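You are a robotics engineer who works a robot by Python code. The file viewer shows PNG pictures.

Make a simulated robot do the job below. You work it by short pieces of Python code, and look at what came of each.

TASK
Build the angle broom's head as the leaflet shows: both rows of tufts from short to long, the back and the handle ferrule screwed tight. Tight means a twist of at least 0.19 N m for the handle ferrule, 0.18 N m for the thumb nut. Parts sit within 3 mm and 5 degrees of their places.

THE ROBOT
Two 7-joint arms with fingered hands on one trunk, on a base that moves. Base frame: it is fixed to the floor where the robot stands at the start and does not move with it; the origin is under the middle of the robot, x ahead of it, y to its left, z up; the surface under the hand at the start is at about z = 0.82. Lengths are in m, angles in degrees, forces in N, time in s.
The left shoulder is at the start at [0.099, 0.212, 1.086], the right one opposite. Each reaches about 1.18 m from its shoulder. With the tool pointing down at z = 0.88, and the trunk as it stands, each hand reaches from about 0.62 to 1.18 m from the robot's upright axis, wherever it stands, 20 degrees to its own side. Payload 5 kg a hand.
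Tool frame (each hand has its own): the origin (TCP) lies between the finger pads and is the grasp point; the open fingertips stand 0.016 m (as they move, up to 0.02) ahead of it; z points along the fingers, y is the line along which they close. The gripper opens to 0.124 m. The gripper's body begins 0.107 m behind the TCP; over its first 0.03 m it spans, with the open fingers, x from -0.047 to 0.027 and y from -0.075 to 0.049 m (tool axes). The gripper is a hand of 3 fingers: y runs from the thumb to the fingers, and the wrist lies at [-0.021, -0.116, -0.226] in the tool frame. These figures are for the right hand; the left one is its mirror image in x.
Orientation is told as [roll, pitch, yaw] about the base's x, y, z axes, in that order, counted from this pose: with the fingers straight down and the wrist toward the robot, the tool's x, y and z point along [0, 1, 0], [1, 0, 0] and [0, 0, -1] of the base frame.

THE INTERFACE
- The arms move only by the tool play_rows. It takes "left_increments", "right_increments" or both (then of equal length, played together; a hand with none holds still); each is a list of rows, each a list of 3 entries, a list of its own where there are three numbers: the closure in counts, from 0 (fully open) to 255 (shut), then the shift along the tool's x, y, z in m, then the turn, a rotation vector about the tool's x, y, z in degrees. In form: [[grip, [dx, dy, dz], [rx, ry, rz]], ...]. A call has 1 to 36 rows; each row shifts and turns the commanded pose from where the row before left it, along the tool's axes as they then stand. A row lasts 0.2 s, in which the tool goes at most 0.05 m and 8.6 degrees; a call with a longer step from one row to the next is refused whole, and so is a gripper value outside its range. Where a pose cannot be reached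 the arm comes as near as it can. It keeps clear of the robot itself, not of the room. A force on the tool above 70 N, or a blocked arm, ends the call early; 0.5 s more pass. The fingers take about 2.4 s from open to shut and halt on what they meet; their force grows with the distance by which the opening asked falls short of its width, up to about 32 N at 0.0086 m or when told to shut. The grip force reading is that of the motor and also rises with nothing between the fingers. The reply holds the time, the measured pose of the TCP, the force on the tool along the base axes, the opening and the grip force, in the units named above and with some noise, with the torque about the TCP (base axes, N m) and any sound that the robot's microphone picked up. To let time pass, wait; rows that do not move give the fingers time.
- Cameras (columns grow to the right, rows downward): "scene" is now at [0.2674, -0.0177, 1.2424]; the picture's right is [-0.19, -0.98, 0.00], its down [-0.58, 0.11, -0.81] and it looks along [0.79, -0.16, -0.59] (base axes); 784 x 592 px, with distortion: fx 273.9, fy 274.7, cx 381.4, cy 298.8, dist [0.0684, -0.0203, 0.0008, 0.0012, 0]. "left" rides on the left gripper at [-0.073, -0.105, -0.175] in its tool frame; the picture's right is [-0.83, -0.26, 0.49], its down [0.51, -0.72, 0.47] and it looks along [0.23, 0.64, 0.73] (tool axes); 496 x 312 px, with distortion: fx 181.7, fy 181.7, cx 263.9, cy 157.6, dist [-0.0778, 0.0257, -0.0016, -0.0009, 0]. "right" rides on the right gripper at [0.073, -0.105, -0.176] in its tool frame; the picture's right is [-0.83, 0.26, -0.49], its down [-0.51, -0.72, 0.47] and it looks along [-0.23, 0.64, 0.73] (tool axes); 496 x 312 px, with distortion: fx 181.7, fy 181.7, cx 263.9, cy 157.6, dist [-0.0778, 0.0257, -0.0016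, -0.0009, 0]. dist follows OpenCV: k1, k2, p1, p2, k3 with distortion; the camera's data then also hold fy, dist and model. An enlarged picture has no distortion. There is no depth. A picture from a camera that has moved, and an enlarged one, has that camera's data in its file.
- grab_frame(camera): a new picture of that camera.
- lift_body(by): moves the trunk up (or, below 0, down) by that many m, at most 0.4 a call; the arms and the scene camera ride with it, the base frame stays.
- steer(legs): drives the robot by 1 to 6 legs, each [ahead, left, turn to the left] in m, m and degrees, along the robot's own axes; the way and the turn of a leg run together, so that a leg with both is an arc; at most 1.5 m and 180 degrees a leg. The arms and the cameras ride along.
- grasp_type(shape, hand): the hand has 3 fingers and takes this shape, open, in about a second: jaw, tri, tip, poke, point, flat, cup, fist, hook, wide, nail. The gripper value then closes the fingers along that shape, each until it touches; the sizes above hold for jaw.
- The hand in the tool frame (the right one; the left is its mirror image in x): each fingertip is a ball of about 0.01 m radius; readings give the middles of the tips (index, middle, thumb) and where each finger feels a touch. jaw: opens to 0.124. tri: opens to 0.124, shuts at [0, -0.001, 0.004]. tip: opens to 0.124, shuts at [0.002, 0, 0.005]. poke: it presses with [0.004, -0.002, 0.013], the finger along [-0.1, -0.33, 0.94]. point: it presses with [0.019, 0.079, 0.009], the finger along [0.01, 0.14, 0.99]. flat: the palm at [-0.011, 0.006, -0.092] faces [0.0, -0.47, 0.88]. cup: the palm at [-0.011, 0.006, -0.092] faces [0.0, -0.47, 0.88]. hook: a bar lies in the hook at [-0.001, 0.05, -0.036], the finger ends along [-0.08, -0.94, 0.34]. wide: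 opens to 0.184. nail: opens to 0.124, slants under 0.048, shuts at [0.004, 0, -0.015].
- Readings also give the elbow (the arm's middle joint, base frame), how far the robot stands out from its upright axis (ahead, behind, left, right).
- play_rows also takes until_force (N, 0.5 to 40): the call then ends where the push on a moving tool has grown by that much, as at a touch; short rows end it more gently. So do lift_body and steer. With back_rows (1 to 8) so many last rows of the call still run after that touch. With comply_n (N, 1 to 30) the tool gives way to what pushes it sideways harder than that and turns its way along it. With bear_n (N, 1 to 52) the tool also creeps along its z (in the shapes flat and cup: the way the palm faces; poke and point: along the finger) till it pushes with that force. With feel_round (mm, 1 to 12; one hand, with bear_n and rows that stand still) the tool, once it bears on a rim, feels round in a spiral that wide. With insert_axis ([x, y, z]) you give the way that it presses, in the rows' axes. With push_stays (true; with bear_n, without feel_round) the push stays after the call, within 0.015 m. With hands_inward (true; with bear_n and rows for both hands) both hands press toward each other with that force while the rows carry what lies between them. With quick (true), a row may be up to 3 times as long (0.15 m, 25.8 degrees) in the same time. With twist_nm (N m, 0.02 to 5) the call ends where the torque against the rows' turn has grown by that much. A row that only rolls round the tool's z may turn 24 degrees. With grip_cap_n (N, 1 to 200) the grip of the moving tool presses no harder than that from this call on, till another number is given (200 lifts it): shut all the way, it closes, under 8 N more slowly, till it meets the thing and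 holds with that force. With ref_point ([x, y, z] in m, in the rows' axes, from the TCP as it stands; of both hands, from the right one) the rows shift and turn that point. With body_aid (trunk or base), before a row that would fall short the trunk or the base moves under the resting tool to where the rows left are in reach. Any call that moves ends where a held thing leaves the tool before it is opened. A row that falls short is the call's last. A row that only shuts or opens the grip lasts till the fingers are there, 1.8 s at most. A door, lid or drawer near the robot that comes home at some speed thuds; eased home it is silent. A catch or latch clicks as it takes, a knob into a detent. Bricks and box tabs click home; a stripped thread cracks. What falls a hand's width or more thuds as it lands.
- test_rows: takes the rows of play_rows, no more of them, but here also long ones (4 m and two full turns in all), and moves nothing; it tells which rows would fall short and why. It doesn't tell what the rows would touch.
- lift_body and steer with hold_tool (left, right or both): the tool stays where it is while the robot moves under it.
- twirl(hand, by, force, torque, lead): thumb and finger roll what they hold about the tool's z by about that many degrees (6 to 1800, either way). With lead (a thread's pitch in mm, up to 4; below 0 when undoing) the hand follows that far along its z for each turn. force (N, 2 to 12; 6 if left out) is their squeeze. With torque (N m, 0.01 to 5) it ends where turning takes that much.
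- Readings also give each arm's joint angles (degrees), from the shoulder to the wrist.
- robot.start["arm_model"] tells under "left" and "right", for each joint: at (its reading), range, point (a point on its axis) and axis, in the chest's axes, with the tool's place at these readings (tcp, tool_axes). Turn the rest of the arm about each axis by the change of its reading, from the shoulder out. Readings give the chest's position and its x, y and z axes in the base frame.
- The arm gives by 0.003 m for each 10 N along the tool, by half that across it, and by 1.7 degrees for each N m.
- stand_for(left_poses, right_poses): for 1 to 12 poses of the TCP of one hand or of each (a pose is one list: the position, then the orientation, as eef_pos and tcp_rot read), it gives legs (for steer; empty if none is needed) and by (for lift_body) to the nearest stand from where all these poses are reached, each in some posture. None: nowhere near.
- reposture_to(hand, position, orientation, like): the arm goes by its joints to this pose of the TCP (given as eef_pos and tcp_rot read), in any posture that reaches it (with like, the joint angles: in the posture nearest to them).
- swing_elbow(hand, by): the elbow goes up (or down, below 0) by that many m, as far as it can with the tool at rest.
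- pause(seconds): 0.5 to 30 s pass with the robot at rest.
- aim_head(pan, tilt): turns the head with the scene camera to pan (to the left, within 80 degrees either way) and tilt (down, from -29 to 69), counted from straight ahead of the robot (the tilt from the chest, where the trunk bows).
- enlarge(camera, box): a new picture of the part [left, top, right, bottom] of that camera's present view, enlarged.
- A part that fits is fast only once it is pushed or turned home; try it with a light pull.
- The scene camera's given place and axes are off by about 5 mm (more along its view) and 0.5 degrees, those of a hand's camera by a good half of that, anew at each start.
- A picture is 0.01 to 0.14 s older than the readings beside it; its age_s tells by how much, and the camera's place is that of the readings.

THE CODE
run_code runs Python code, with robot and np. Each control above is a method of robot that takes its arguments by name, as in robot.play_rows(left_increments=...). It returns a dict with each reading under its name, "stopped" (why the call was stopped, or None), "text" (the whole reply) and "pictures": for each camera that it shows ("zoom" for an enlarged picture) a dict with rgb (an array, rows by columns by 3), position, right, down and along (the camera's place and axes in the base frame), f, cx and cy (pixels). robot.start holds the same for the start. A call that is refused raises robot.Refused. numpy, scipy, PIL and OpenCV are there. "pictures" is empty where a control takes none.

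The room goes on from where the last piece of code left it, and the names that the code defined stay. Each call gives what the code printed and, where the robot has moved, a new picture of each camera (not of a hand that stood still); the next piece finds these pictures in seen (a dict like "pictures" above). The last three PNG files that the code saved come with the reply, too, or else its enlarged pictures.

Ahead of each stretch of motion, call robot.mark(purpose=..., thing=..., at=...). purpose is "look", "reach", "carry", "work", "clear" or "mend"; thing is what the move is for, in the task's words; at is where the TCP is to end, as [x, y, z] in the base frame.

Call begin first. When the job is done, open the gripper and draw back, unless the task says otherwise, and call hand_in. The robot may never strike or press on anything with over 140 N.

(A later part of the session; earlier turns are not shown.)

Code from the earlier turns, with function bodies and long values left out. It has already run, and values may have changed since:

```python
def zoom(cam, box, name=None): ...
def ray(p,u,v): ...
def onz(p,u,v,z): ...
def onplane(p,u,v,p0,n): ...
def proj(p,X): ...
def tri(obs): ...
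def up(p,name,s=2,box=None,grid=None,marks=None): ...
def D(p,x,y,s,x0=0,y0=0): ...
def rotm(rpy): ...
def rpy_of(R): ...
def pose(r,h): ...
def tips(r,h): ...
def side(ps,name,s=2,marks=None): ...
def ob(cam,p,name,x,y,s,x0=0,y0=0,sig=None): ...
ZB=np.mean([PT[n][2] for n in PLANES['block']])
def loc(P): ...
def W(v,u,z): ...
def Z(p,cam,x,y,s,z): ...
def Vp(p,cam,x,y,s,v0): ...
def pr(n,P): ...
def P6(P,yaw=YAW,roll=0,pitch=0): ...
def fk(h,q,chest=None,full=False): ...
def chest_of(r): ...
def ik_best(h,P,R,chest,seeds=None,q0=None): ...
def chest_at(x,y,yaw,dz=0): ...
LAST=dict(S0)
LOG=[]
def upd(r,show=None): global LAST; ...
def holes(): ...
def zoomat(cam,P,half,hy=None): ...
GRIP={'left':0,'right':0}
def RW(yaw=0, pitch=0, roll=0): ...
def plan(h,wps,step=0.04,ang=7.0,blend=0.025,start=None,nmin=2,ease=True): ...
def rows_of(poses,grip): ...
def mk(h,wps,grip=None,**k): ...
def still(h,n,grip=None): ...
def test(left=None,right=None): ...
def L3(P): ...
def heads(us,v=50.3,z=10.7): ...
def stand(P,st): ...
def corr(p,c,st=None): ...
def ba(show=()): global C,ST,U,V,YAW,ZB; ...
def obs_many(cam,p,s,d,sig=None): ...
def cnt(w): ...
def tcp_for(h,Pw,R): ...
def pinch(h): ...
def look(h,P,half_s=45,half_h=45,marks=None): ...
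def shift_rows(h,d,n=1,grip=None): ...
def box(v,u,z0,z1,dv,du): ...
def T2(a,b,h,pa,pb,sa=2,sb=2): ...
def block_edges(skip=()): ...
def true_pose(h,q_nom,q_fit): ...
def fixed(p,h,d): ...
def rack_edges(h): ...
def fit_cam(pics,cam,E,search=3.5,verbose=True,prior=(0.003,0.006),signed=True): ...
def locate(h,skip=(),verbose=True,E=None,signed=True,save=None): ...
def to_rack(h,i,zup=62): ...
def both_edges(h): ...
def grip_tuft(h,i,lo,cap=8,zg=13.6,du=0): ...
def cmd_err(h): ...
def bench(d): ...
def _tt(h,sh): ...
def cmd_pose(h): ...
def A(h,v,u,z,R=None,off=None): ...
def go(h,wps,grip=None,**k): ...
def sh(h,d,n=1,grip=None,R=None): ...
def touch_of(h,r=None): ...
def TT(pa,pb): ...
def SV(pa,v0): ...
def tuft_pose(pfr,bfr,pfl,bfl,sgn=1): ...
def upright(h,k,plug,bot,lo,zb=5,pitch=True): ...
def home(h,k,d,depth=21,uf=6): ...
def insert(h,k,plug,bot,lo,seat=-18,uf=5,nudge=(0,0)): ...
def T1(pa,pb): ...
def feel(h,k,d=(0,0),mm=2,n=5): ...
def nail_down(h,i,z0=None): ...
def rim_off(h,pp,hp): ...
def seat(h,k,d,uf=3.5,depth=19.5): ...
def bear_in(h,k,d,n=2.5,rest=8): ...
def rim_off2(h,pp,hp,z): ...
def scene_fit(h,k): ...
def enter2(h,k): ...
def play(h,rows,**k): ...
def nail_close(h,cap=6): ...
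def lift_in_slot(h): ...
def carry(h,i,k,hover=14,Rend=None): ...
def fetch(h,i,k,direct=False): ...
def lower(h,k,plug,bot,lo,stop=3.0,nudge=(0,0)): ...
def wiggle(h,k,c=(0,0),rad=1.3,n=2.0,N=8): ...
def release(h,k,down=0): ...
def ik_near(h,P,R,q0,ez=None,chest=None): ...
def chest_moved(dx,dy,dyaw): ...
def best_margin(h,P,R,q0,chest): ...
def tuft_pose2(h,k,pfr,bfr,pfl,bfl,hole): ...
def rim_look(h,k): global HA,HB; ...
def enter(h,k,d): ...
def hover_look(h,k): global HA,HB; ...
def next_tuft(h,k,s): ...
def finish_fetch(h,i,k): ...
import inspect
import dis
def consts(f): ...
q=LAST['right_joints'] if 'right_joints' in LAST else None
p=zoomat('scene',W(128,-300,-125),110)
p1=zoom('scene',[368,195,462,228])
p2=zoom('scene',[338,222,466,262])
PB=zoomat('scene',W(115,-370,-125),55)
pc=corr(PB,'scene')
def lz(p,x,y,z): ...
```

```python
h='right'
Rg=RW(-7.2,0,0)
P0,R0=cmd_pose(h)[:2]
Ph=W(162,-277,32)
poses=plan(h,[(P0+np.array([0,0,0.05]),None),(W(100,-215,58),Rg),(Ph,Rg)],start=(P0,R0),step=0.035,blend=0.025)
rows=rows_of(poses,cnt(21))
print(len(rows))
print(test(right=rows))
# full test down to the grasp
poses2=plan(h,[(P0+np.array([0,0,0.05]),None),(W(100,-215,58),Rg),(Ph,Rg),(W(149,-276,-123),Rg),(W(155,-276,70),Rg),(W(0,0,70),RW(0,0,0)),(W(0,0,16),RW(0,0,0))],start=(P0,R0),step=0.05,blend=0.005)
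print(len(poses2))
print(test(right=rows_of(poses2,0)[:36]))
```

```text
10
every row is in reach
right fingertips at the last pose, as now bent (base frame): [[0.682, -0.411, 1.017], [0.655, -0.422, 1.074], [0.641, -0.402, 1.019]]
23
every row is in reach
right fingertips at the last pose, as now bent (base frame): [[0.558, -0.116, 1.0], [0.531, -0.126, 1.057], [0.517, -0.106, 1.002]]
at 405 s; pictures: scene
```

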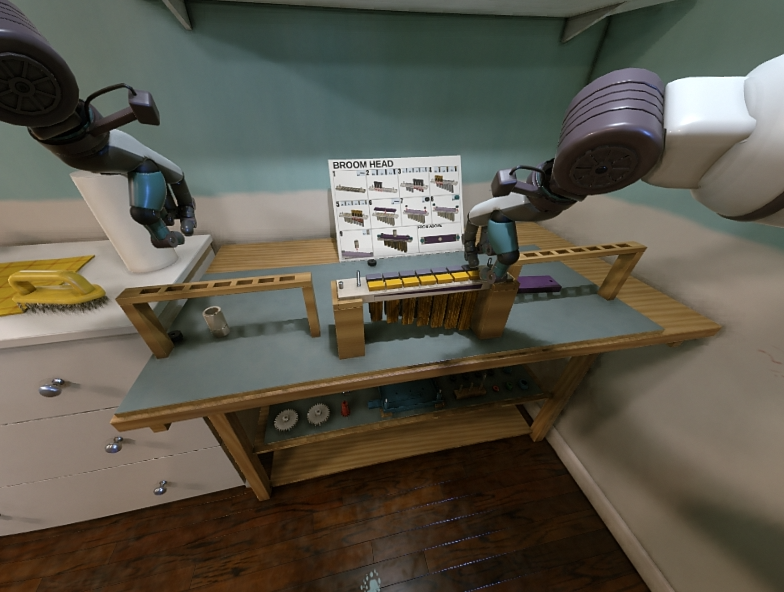

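```python
robot.mark(purpose='reach',thing='back',at=L3(W(149,-276,-123)))
play(h,rows)
r=robot.grasp_type(shape='tri',hand='right'); upd(r,['right']); GRIP['right']=0
print(LAST['right_fingertips'],LAST['right_joint angles'],LAST['right_elbow'])
ph=zoomat('right',W(135,-220,-124),130); up(ph,'a.png',2,grid=50)
ps=zoomat('scene',W(0,0,-20),200); up(ps,'b.png',1)
```

```text
right loc [ 162.  -279.    31.2] rpy [ 0.   0.1 -7.3] F [-0.2, 0.1, -0.1] M [-0.01, -0.03, 0.0] w 0.0213 gf 0.0 t 407.9
right loc [ 161.9 -278.9   31.3] rpy [-0.1  0.  -7.3] F [0.0, -0.2, -0.3] M [-0.01, -0.03, 0.0] w 0.1115 gf 0.0 t 408.8
[[0.0113, 0.07, 0.0037], [-0.0133, 0.0623, 0.0051], [0.0007, -0.0713, 0.0018]] [-15.6, 117.0, 56.3, 92.8, 84.3, -59.7, 38.2] [0.1094, -0.5058, 1.2135]
at 411 s; pictures: scene, right, a.png, b.png
```

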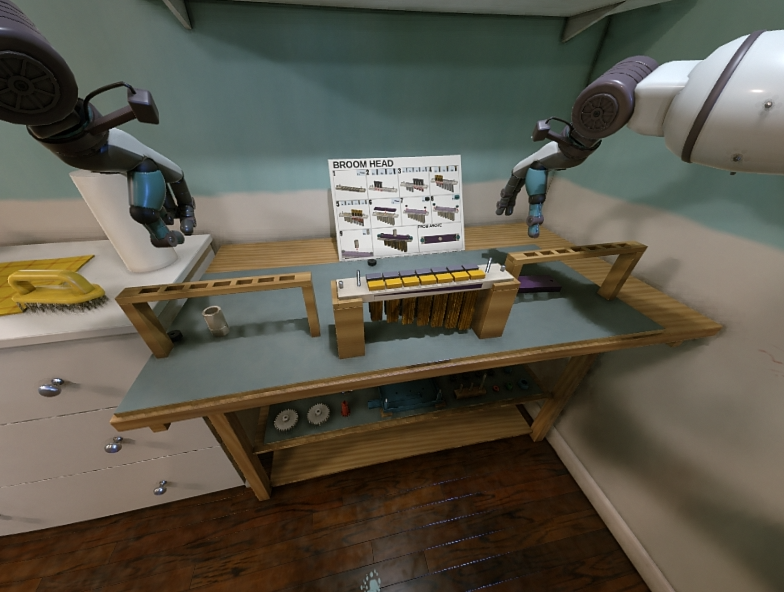

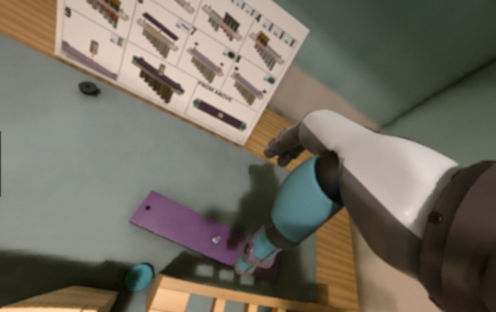

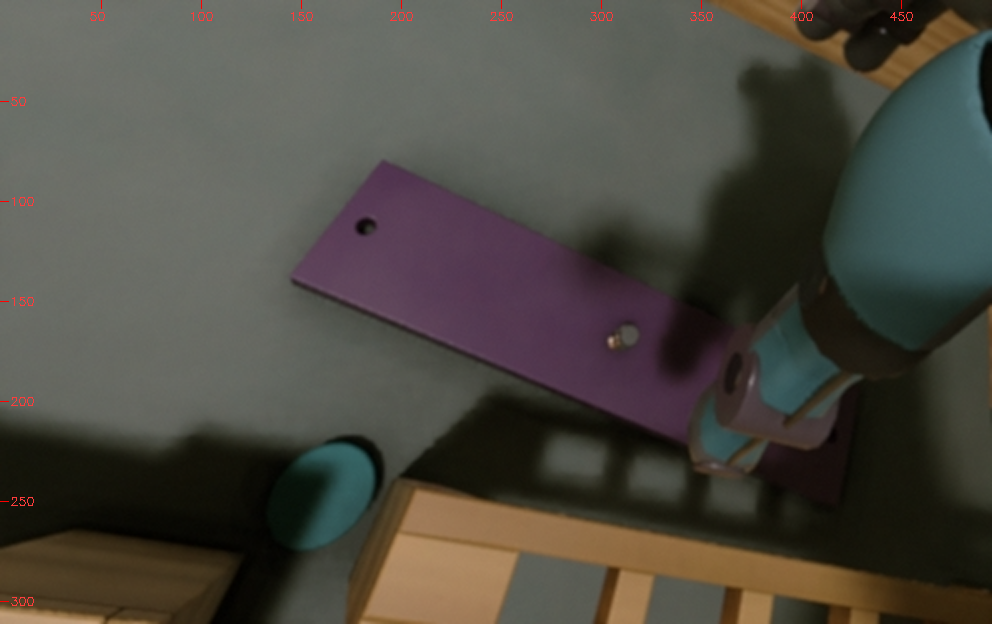

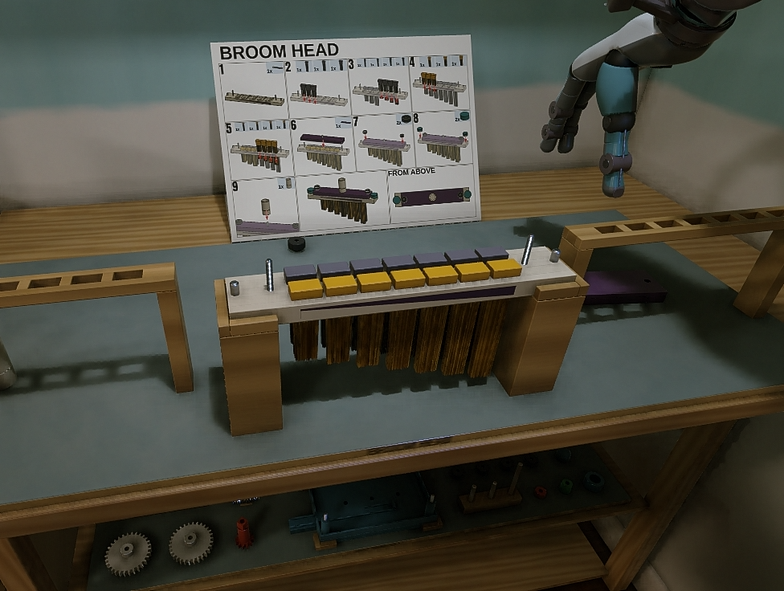

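```python
pc=corr(ph,'right')
def lz2(p,x,y,z,s=2): return np.round(loc(onz(p,(x+0.5)/s-0.5,(y+0.5)/s-0.5,ZB+z/1000.)),1)
for n,(x,y) in dict(holeL=(366,227),farL=(384,160),nearL=(291,278),nearR=(838,504),holeR=(833,436),stud=(617,341),nearM=(600,408),farM=(600,267)).items():
    print(n,lz2(pc,x,y,-124))
for z in (-124,-115,-110,-105): print(z,lz2(pc,629,335,z))
print('bumper',[lz2(pc,x,y,-124) for x,y in ((322,496),(269,512),(376,480),(340,442),(305,550))])
print('rack',lz2(pc,413,487,0),lz2(pc,900,578,0))
print(loc(np.array(pc['position'])))
```

```text
holeL [ 149.2 -152.8 -124. ]
farL [ 178.5 -145.3 -124. ]
nearL [ 123.1 -138.3 -124. ]
nearR [  89.6 -403.4 -124. ]
holeR [ 117.6 -396.4 -124. ]
stud [ 133.  -272.7 -124. ]
nearM [ 105.1 -274.1 -124. ]
farM [ 162.5 -253.8 -124. ]
-124 [ 136.9 -277.4 -124. ]
-115 [ 135.1 -275.1 -115. ]
-110 [ 134.1 -273.8 -110. ]
-105 [ 133.2 -272.5 -105. ]
bumper [array([  58.4, -185. , -124. ]), array([  51.6, -171.6, -124. ]), array([  65.7, -199.7, -124. ]), array([  74.7, -182.3, -124. ]), array([  43.2, -187.8, -124. ])]
rack [  67.5 -204.5    0. ] [  67.6 -349.4    0. ]
[  70.7686 -190.1242  210.7009]
at 411 s; pictures: none, as the robot has not moved
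```

```python
Rg=RW(-7.4,0,0)
P0,R0=cmd_pose(h)[:2]
poses=plan(h,[(W(161,-279,-40),Rg),(W(151,-277.8,-100),Rg)],start=(P0,R0),step=0.025,blend=0.02)
play(h,rows_of(poses,cnt(100)))
print(LAST['right_fingertips'])
look('right',W(100,-276,-70),70,110)
```

```text
right loc [ 146.9 -278.5  -99.1] rpy [  0.   0. -15.] F [0.3, 0.8, -0.3] M [-0.01, 0.03, 0.02] w 0.1011 gf 0.1 t 416.4
[[0.0122, 0.0602, 0.0049], [-0.0121, 0.0602, 0.0059], [-0.0003, -0.0602, 0.004]]
at 417 s; pictures: scene, right, a.png, b.png
```

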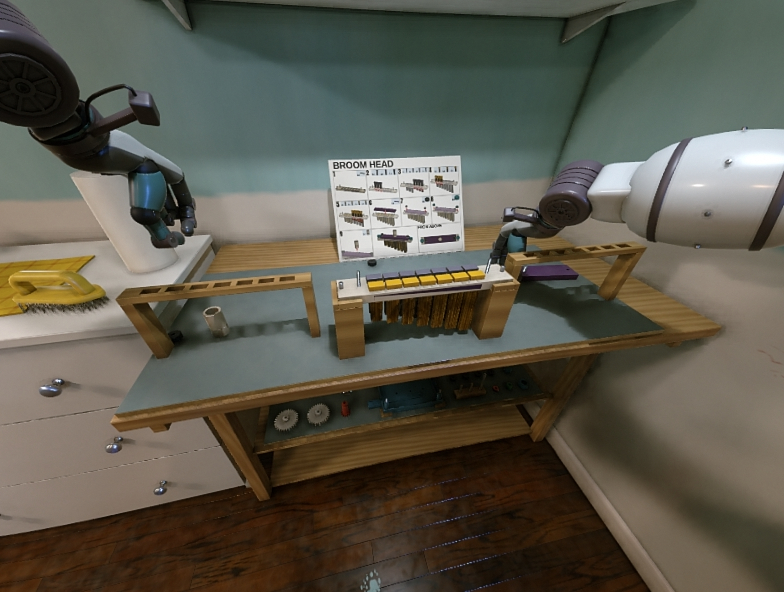

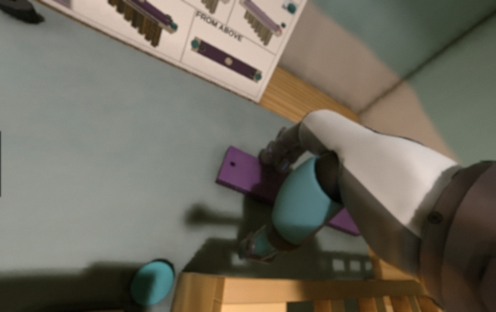

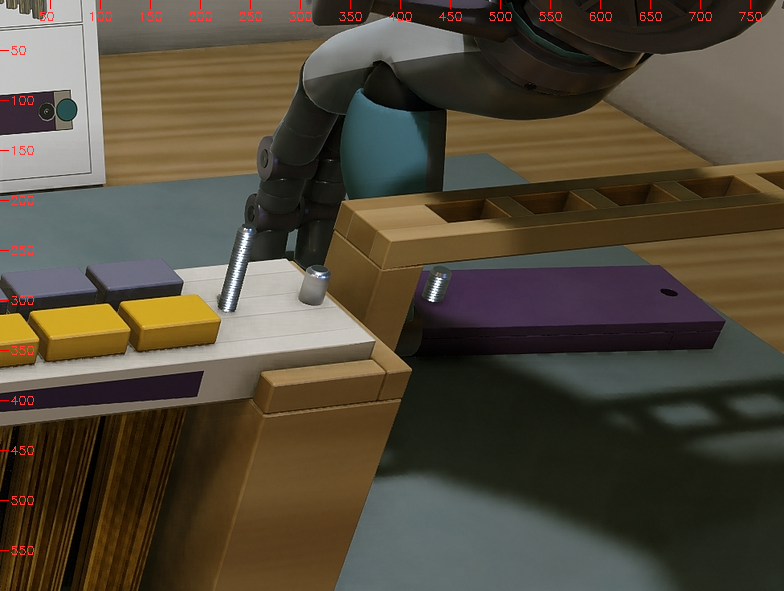

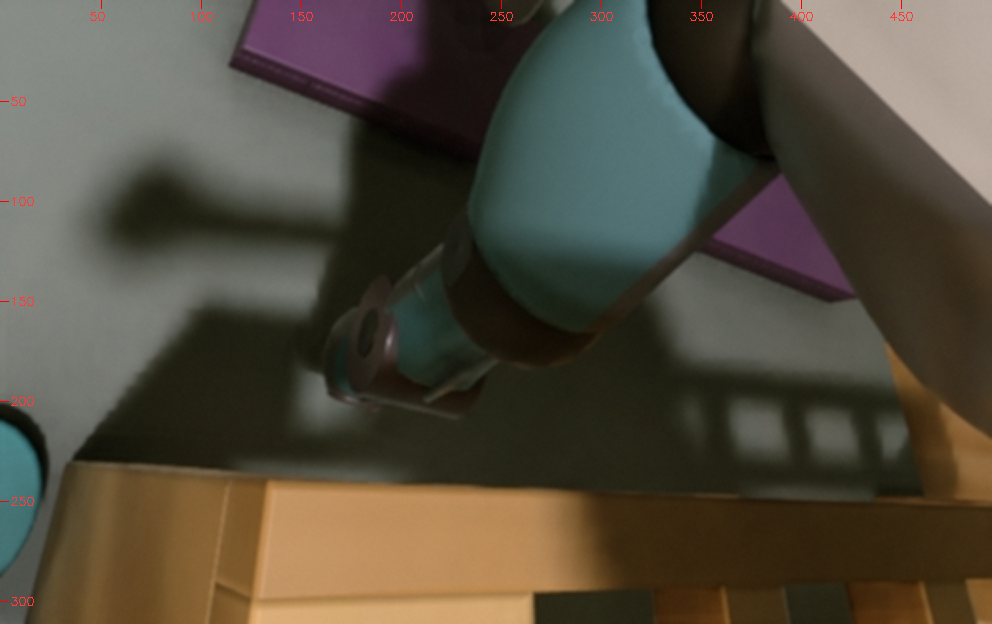

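```python
print(LOG[-1]['text'])
print('P0',loc(P0),rpy_of(R0))
for p_,r_ in poses: print(np.round(loc(p_),1),np.round(rpy_of(r_),1))
print(rows_of(poses,cnt(100)))
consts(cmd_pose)
PB=zoomat('scene',W(170,-370,-125),65); up(PB,'a.png',1,grid=50)
ph=zoom('right',[190,110,390,260]); up(ph,'b.png',2,grid=50)
```

```text
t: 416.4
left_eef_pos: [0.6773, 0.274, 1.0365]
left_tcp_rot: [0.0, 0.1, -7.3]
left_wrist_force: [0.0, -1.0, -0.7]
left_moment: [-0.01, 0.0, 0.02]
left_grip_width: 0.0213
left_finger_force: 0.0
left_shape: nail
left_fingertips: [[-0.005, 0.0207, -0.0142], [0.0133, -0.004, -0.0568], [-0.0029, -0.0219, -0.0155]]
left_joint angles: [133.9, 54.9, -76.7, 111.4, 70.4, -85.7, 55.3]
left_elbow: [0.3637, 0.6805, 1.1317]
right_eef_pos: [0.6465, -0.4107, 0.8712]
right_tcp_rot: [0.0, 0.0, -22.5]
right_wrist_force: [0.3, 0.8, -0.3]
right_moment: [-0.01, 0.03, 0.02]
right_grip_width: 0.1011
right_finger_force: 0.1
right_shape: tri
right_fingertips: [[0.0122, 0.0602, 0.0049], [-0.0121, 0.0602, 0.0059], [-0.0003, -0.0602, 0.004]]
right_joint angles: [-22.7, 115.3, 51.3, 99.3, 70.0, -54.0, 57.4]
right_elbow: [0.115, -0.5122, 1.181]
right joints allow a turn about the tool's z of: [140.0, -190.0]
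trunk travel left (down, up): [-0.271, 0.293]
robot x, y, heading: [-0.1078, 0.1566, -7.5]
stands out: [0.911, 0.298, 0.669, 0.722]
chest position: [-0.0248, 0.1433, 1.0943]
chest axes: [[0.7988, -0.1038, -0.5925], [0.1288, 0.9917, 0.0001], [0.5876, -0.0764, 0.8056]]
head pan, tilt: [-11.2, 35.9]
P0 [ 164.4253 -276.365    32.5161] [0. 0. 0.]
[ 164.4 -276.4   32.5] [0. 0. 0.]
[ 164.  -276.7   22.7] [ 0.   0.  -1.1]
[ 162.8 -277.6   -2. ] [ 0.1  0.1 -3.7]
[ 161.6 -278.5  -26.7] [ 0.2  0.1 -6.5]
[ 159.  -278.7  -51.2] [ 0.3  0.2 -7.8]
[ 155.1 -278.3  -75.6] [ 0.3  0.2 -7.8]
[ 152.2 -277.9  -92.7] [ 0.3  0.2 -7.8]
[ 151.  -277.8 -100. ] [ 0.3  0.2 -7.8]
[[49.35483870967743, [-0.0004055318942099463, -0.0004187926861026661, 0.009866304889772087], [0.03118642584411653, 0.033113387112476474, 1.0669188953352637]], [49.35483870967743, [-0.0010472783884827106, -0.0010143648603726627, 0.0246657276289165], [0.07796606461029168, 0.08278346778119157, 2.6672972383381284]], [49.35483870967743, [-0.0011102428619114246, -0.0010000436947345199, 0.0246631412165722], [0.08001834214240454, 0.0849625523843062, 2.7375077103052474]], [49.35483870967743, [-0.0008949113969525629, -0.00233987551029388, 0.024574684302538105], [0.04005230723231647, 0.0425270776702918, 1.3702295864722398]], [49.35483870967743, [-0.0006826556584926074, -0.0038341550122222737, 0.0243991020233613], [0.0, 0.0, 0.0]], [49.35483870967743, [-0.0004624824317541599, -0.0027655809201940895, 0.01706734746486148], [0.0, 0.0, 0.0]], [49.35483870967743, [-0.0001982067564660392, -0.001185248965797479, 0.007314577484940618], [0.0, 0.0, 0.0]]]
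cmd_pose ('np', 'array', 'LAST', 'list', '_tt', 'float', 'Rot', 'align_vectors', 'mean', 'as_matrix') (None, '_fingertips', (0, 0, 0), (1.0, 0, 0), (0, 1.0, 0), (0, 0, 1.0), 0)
at 417 s; pictures: a.png, b.png
```

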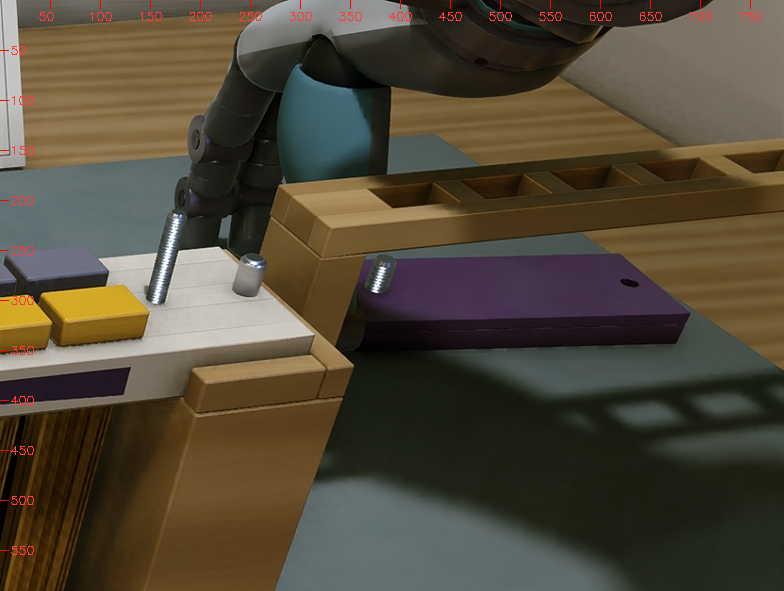

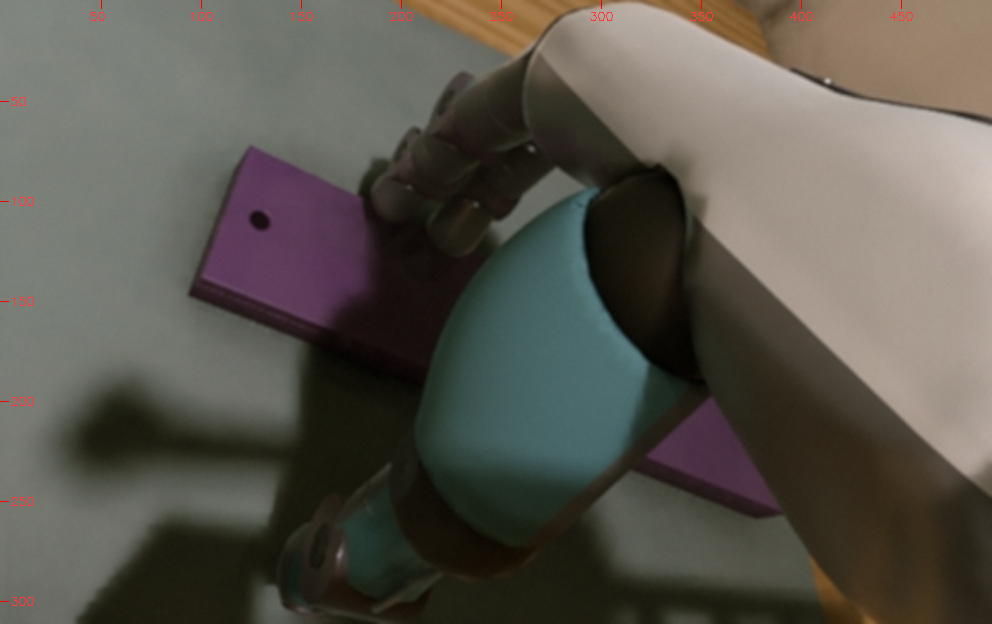

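```python
pc=corr(PB,'scene'); ph_c=corr(ph,'right')
print('scene holeR',lz(pc,630,283,-124),'farR',lz(pc,619,254,-124),'nearR',lz(pc,690,313,-124),'nearR bot',lz(pc,676,343,-140),'stud',lz(pc,376,289,-124),'near',lz(pc,380,321,-124))
print('hand holeL',lz2(ph_c,260,220,-124),'farL',lz2(ph_c,250,147,-124),'nearL',lz2(ph_c,197,277,-124),'nearL bot',lz2(ph_c,190,294,-140),'nearR bot',lz2(ph_c,760,517,-140))
P0,R0=cmd_pose(h)[:2]; print(loc(P0),rpy_of(R0))
pz=zoom('scene',[100,150,740,440]); up(pz,'a.png',1.5)
```

```text
scene holeR [ 161.4 -481.1 -124. ] farR [ 186.7 -495.7 -124. ] nearR [ 132.5 -488.6 -124. ] nearR bot [ 132.3 -488.7 -140. ] stud [ 178.5 -360.4 -124. ] near [ 152.5 -345.2 -124. ]
hand holeL [ 195.7 -238.8 -124. ] farL [ 223.7 -231.  -124. ] nearL [ 169.  -221.8 -124. ] nearL bot [ 170.4 -224.1 -140. ] nearR bot [ 133.9 -491.6 -140. ]
[ 147.9025 -277.9099  -99.9199] [0. 0. 0.]
at 417 s; pictures: scene, a.png
```

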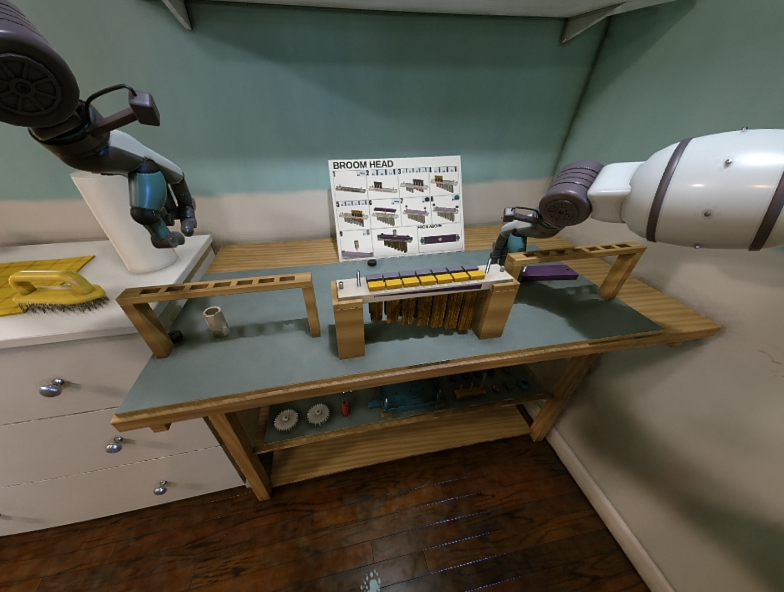

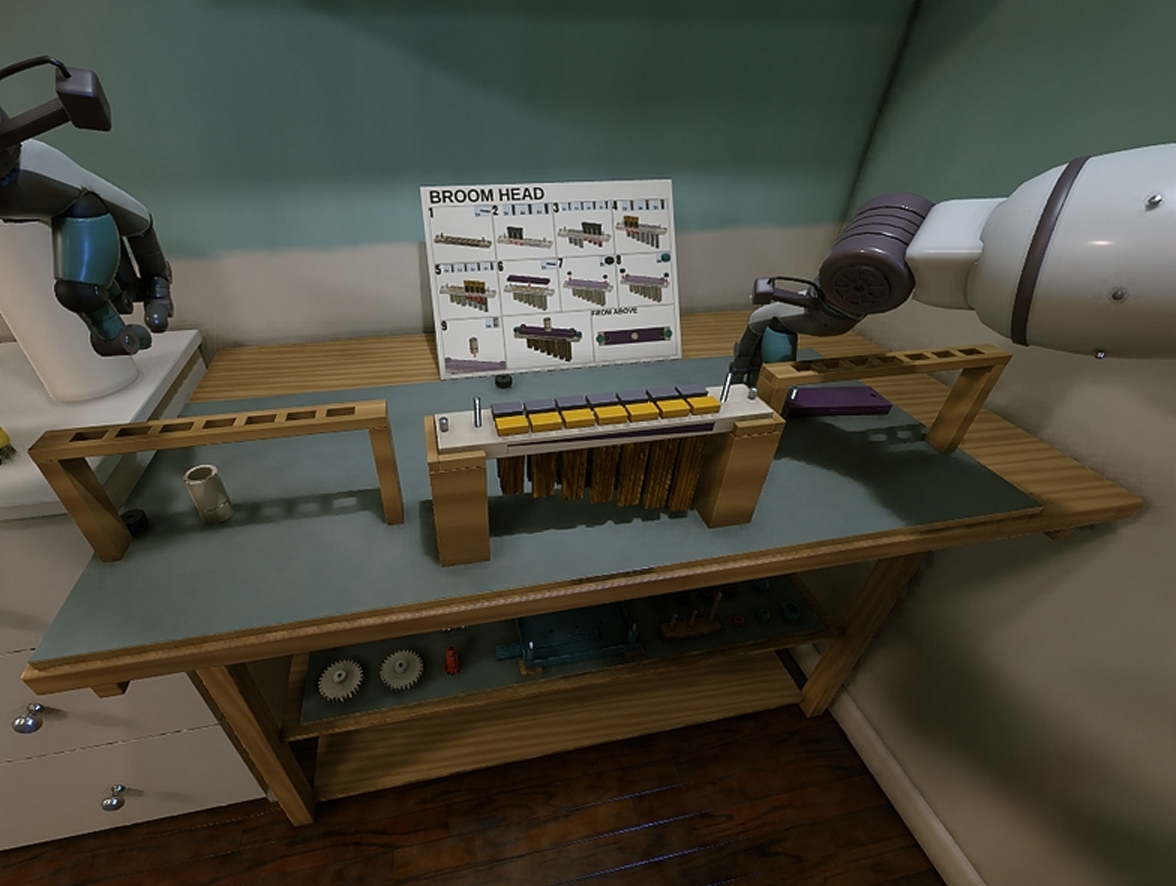

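```python
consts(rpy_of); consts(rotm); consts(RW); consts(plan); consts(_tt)
print(rpy_of(RW(0,0,0)),rpy_of(Rg),rpy_of(pose(LAST,h)[1]),rpy_of(R0))
print(np.round(R0,3)); print(np.round(pose(LAST,h)[1],3)); print(np.round(Rg,3))
dis.dis(rpy_of)
```

```text
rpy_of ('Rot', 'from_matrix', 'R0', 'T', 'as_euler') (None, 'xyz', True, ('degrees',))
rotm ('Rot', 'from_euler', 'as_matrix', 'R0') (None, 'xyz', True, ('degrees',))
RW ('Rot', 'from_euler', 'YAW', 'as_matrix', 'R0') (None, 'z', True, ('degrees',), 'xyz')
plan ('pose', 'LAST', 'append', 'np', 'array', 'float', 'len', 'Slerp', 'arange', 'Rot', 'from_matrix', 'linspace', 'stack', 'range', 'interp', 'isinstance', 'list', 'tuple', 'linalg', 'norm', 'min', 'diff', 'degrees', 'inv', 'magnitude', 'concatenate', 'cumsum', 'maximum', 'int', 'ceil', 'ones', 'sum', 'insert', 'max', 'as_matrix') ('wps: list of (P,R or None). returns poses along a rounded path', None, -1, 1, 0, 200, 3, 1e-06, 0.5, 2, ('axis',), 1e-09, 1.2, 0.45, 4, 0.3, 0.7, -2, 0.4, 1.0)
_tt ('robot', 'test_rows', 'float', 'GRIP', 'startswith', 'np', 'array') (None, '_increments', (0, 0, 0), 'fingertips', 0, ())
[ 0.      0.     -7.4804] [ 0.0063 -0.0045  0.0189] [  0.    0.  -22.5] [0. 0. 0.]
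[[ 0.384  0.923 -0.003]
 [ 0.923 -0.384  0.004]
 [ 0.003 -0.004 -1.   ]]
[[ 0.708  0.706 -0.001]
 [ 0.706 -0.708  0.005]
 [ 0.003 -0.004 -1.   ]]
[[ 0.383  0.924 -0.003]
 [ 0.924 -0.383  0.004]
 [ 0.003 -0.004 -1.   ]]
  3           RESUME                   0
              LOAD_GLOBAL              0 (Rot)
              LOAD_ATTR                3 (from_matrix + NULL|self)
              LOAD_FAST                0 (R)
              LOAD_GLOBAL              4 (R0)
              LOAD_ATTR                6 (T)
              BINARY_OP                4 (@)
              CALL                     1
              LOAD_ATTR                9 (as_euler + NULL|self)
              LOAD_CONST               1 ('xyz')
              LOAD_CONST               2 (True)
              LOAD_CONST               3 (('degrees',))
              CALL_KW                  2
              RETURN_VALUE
at 417 s; pictures: none, as the robot has not moved
```

```python
R0=np.array([[0,1,0],[1,0,0],[0,0,-1.]])
import types,builtins
used=set()
for n_,f_ in list(globals().items()):
    if isinstance(f_,types.FunctionType):
        for ins in dis.get_instructions(f_):
            if ins.opname=='LOAD_GLOBAL': used.add(ins.argval)
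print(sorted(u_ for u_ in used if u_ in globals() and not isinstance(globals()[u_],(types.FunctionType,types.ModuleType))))
print(rpy_of(RW(0,0,0)),rpy_of(cmd_pose('right')[1]),loc(cmd_pose('right')[0]))
ph_c=corr(ph,'right')
print('hand holeL',lz2(ph_c,260,220,-124),'farL',lz2(ph_c,250,147,-124),'nearL',lz2(ph_c,197,277,-124),'nearL bot',lz2(ph_c,190,294,-140),'nearR bot',lz2(ph_c,760,517,-140))
```

```text
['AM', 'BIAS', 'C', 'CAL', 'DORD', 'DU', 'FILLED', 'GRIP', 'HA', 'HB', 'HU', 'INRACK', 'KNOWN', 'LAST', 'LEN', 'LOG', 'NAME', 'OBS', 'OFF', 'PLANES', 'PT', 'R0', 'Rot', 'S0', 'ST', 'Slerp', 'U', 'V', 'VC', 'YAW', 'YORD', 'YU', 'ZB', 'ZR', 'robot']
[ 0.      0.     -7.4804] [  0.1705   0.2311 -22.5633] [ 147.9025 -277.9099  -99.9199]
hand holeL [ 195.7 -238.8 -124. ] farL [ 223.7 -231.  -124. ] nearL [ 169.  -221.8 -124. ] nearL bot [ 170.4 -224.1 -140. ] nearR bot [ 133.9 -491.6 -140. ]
at 417 s; pictures: scene
```

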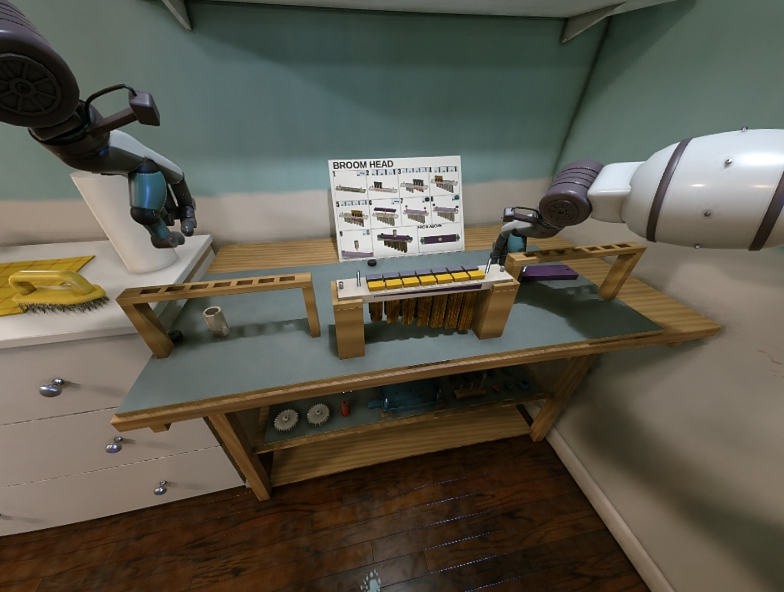

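```python
h='right'
Rg=RW(-8.05,0,0)
robot.mark(purpose='reach',thing='back',at=L3(W(179,-361,-123)))
st=cmd_pose(h)[:2]
poses=plan(h,[(W(177,-355,-98),Rg),(W(179,-361,-110),Rg)],start=st,step=0.025,blend=0.012)
play(h,rows_of(poses,cnt(84)))
print(LAST['right_fingertips'])
ph=zoom('right',[130,90,400,270]); up(ph,'a.png',2,grid=50)
PB=zoomat('scene',W(175,-390,-120),55); up(PB,'b.png',1,grid=50)
```

```text
right loc [ 180.  -360.6 -108. ] rpy [ 0.   0.2 -8.1] F [0.0, 0.3, 0.3] M [0.03, 0.0, 0.01] w 0.0846 gf 0.1 t 418.1
[[0.0118, 0.0517, 0.005], [-0.0123, 0.0519, 0.0043], [0.0003, -0.0517, 0.0044]]
at 418 s; pictures: scene, right, a.png, b.png
```

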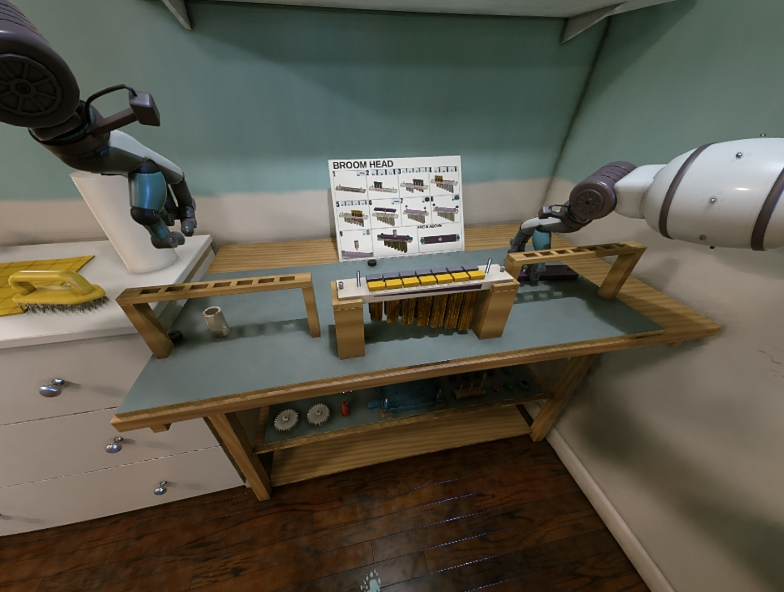

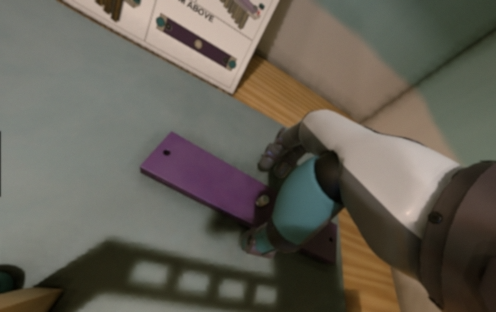

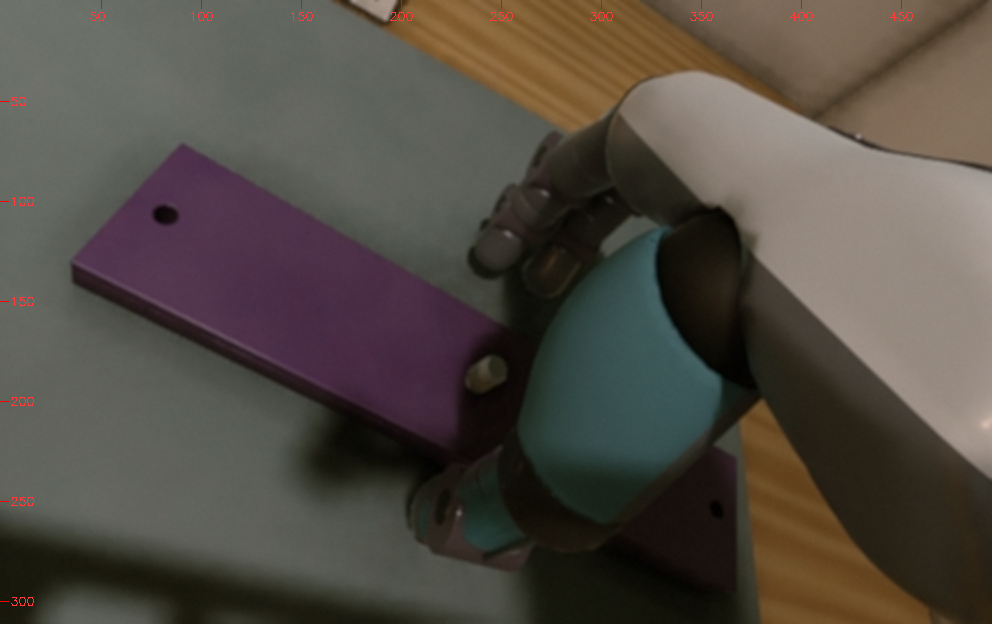

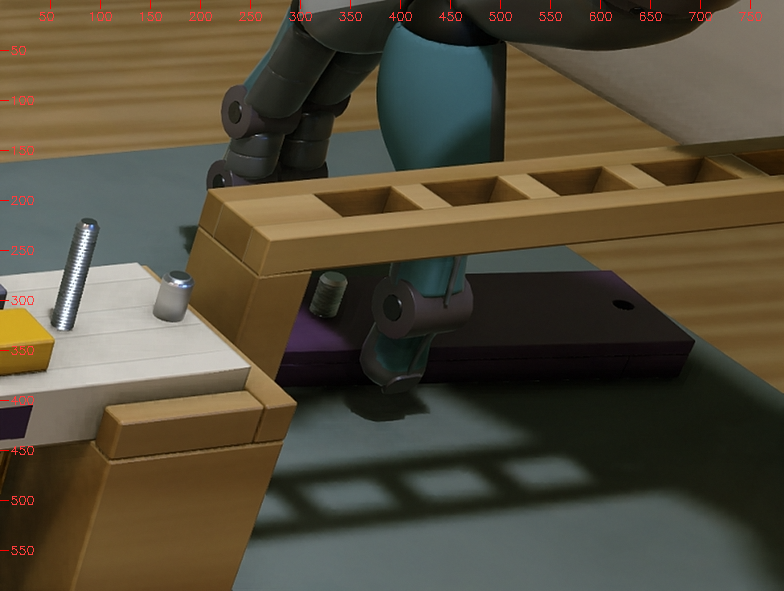

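```python
ph_c=corr(ph,'right')
hl=lz2(ph_c,165,215,-124); hr=lz2(ph_c,717,509,-124)
print(hl,hr,(hl+hr)/2, np.degrees(np.arctan2(hl[0]-hr[0],hl[1]-hr[1])))
rows=sh(h,(-0.8,0,-20),8)+sh(h,(0,0,1.0),1)
play(h,rows,until_force=2,back_rows=1)
print(loc(cmd_pose(h)[0]))
```

```text
[ 195.1 -237.8 -124. ] [ 161.3 -480.4 -124. ] [ 178.2 -359.1 -124. ] 7.931618923492575
right loc [ 179.5 -361.  -120.8] rpy [ 0.   0.2 -8.1] F [-0.1, -0.3, 0.1] M [-0.03, 0.02, 0.0] w 0.0839 gf 0.1 t 420.4
  > a touch in row 7; it went on from row 9
[ 178.5101 -361.0285 -120.9225]
at 420 s; pictures: scene, right
```

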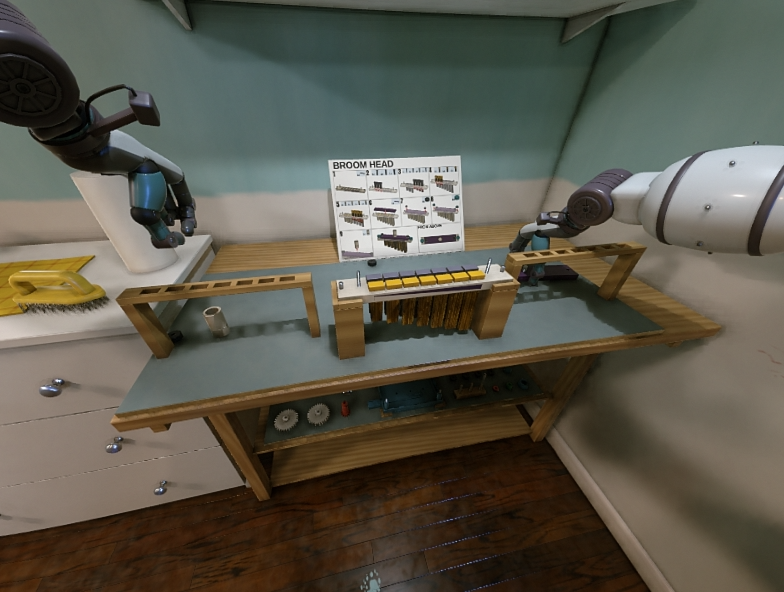

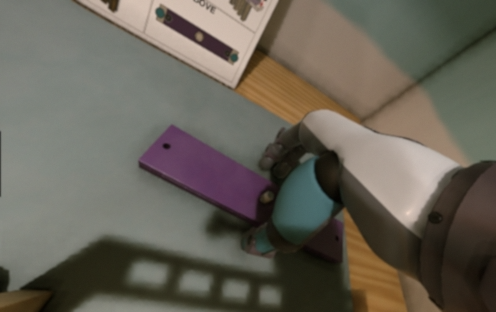

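```python
play(h,sh(h,(0,0,-1.2),1)+still(h,3,255),bear_n=1.5,grip_cap_n=14)
print(LAST['right_fingertips'])
PB=zoomat('scene',W(165,-370,-125),32); up(PB,'a.png',1,grid=50)
ph=zoom('right',[200,130,340,270]); up(ph,'b.png',2,grid=50)
```

```text
right loc [ 180.2 -362.3 -123.1] rpy [ 0.   0.1 -8. ] F [0.8, 0.2, 1.6] M [0.0, -0.07, -0.01] w 0.0507 gf 13.2 t 422.7
  > right_mean force: [0.57, -0.39, 1.68]
  > right_touch: [[0.0162, 0.0291, 0.0123], [-0.0132, 0.0235, 0.0054], [0.0, -0.0319, 0.0048]]
[[0.0124, 0.0321, 0.0053], [-0.0132, 0.0324, 0.0051], [0.0002, -0.0416, 0.0047]]
at 423 s; pictures: scene, right, a.png, b.png
```

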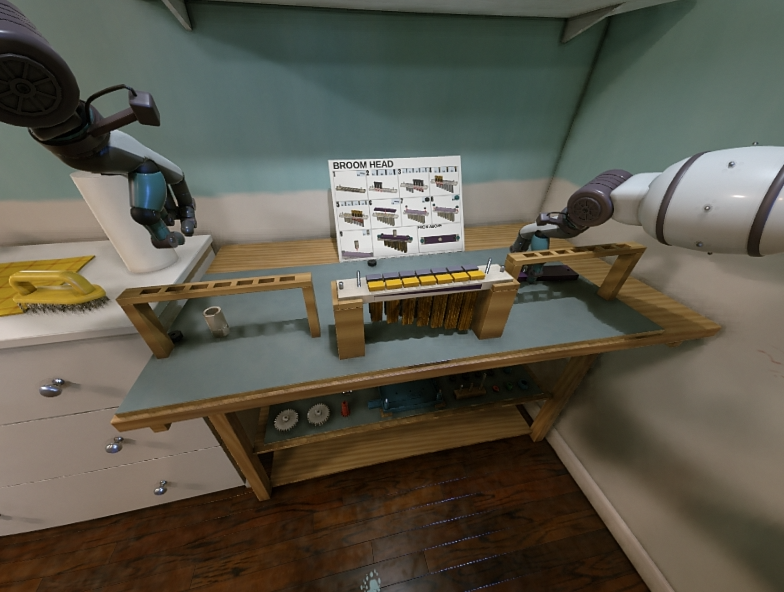

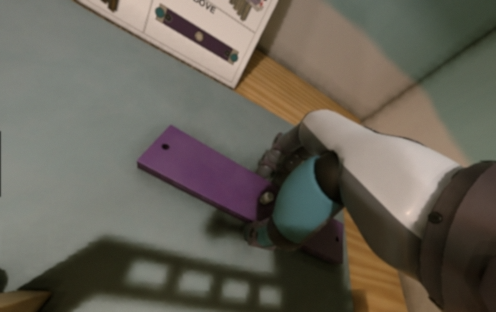

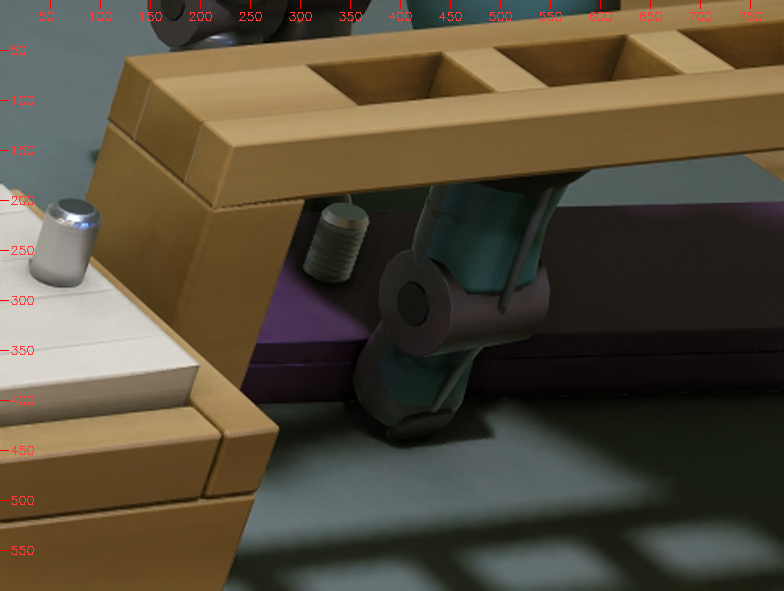

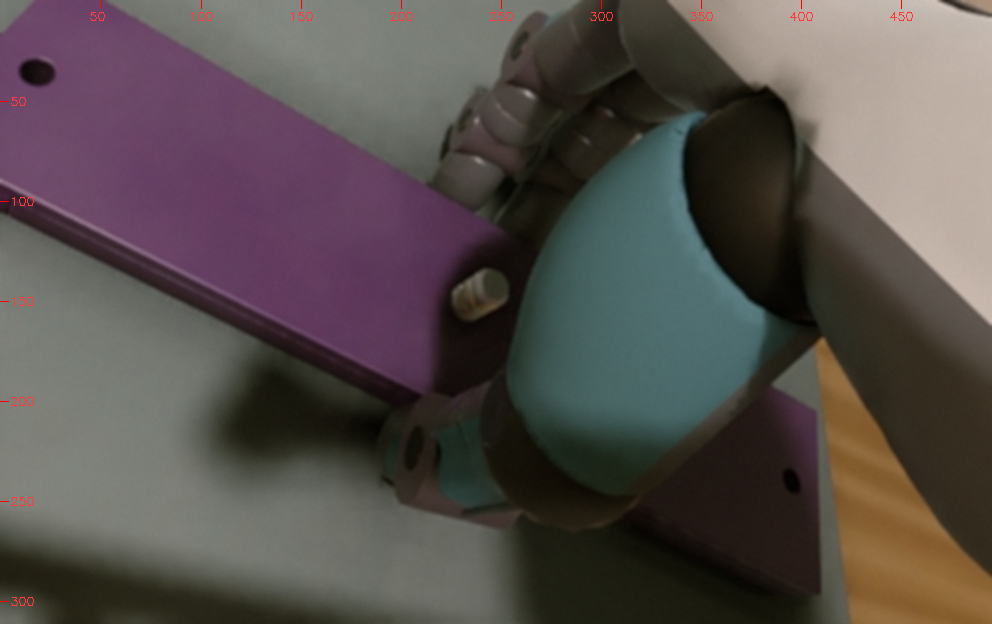

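```python
ph_c=corr(ph,'right')
Pm,Rm=pose(LAST,h)
def w2(p,x,y,z,s=2): return onz(p,(x+0.5)/s-0.5,(y+0.5)/s-0.5,ZB+z/1000.)
HL_t=Rm.T@(w2(ph_c,37,72,-124)-Pm); HR_t=Rm.T@(w2(ph_c,792,481,-124)-Pm)
print(HL_t,HR_t,np.linalg.norm(HL_t-HR_t))
robot.mark(purpose='carry',thing='back',at=L3(W(4,0,17)))
play(h,sh(h,(0,0,4),1)+sh(h,(0,0,8),1)+sh(h,(0,0,30),2))
print(LAST['right_fingertips'])
ph2=zoom('right',[200,130,340,270]); up(ph2,'a.png',2,grid=50)
```

```text
[ 0.1237 -0.0029  0.0009] [-0.1214 -0.0026  0.0009] 0.24509279986956137
right loc [ 180.4 -360.4  -80. ] rpy [ 0.   0.2 -8. ] F [0.5, 0.1, -0.4] M [-0.04, 0.01, 0.0] w 0.0467 gf 14.2 t 424.0
  > right_touch: [[0.0114, 0.0231, 0.0052], [-0.0124, 0.0228, 0.0057], [-0.0005, -0.0332, 0.0034]]
[[0.0124, 0.031, 0.005], [-0.0121, 0.0304, 0.0053], [-0.0002, -0.0403, 0.0037]]
at 424 s; pictures: scene, right, a.png
```

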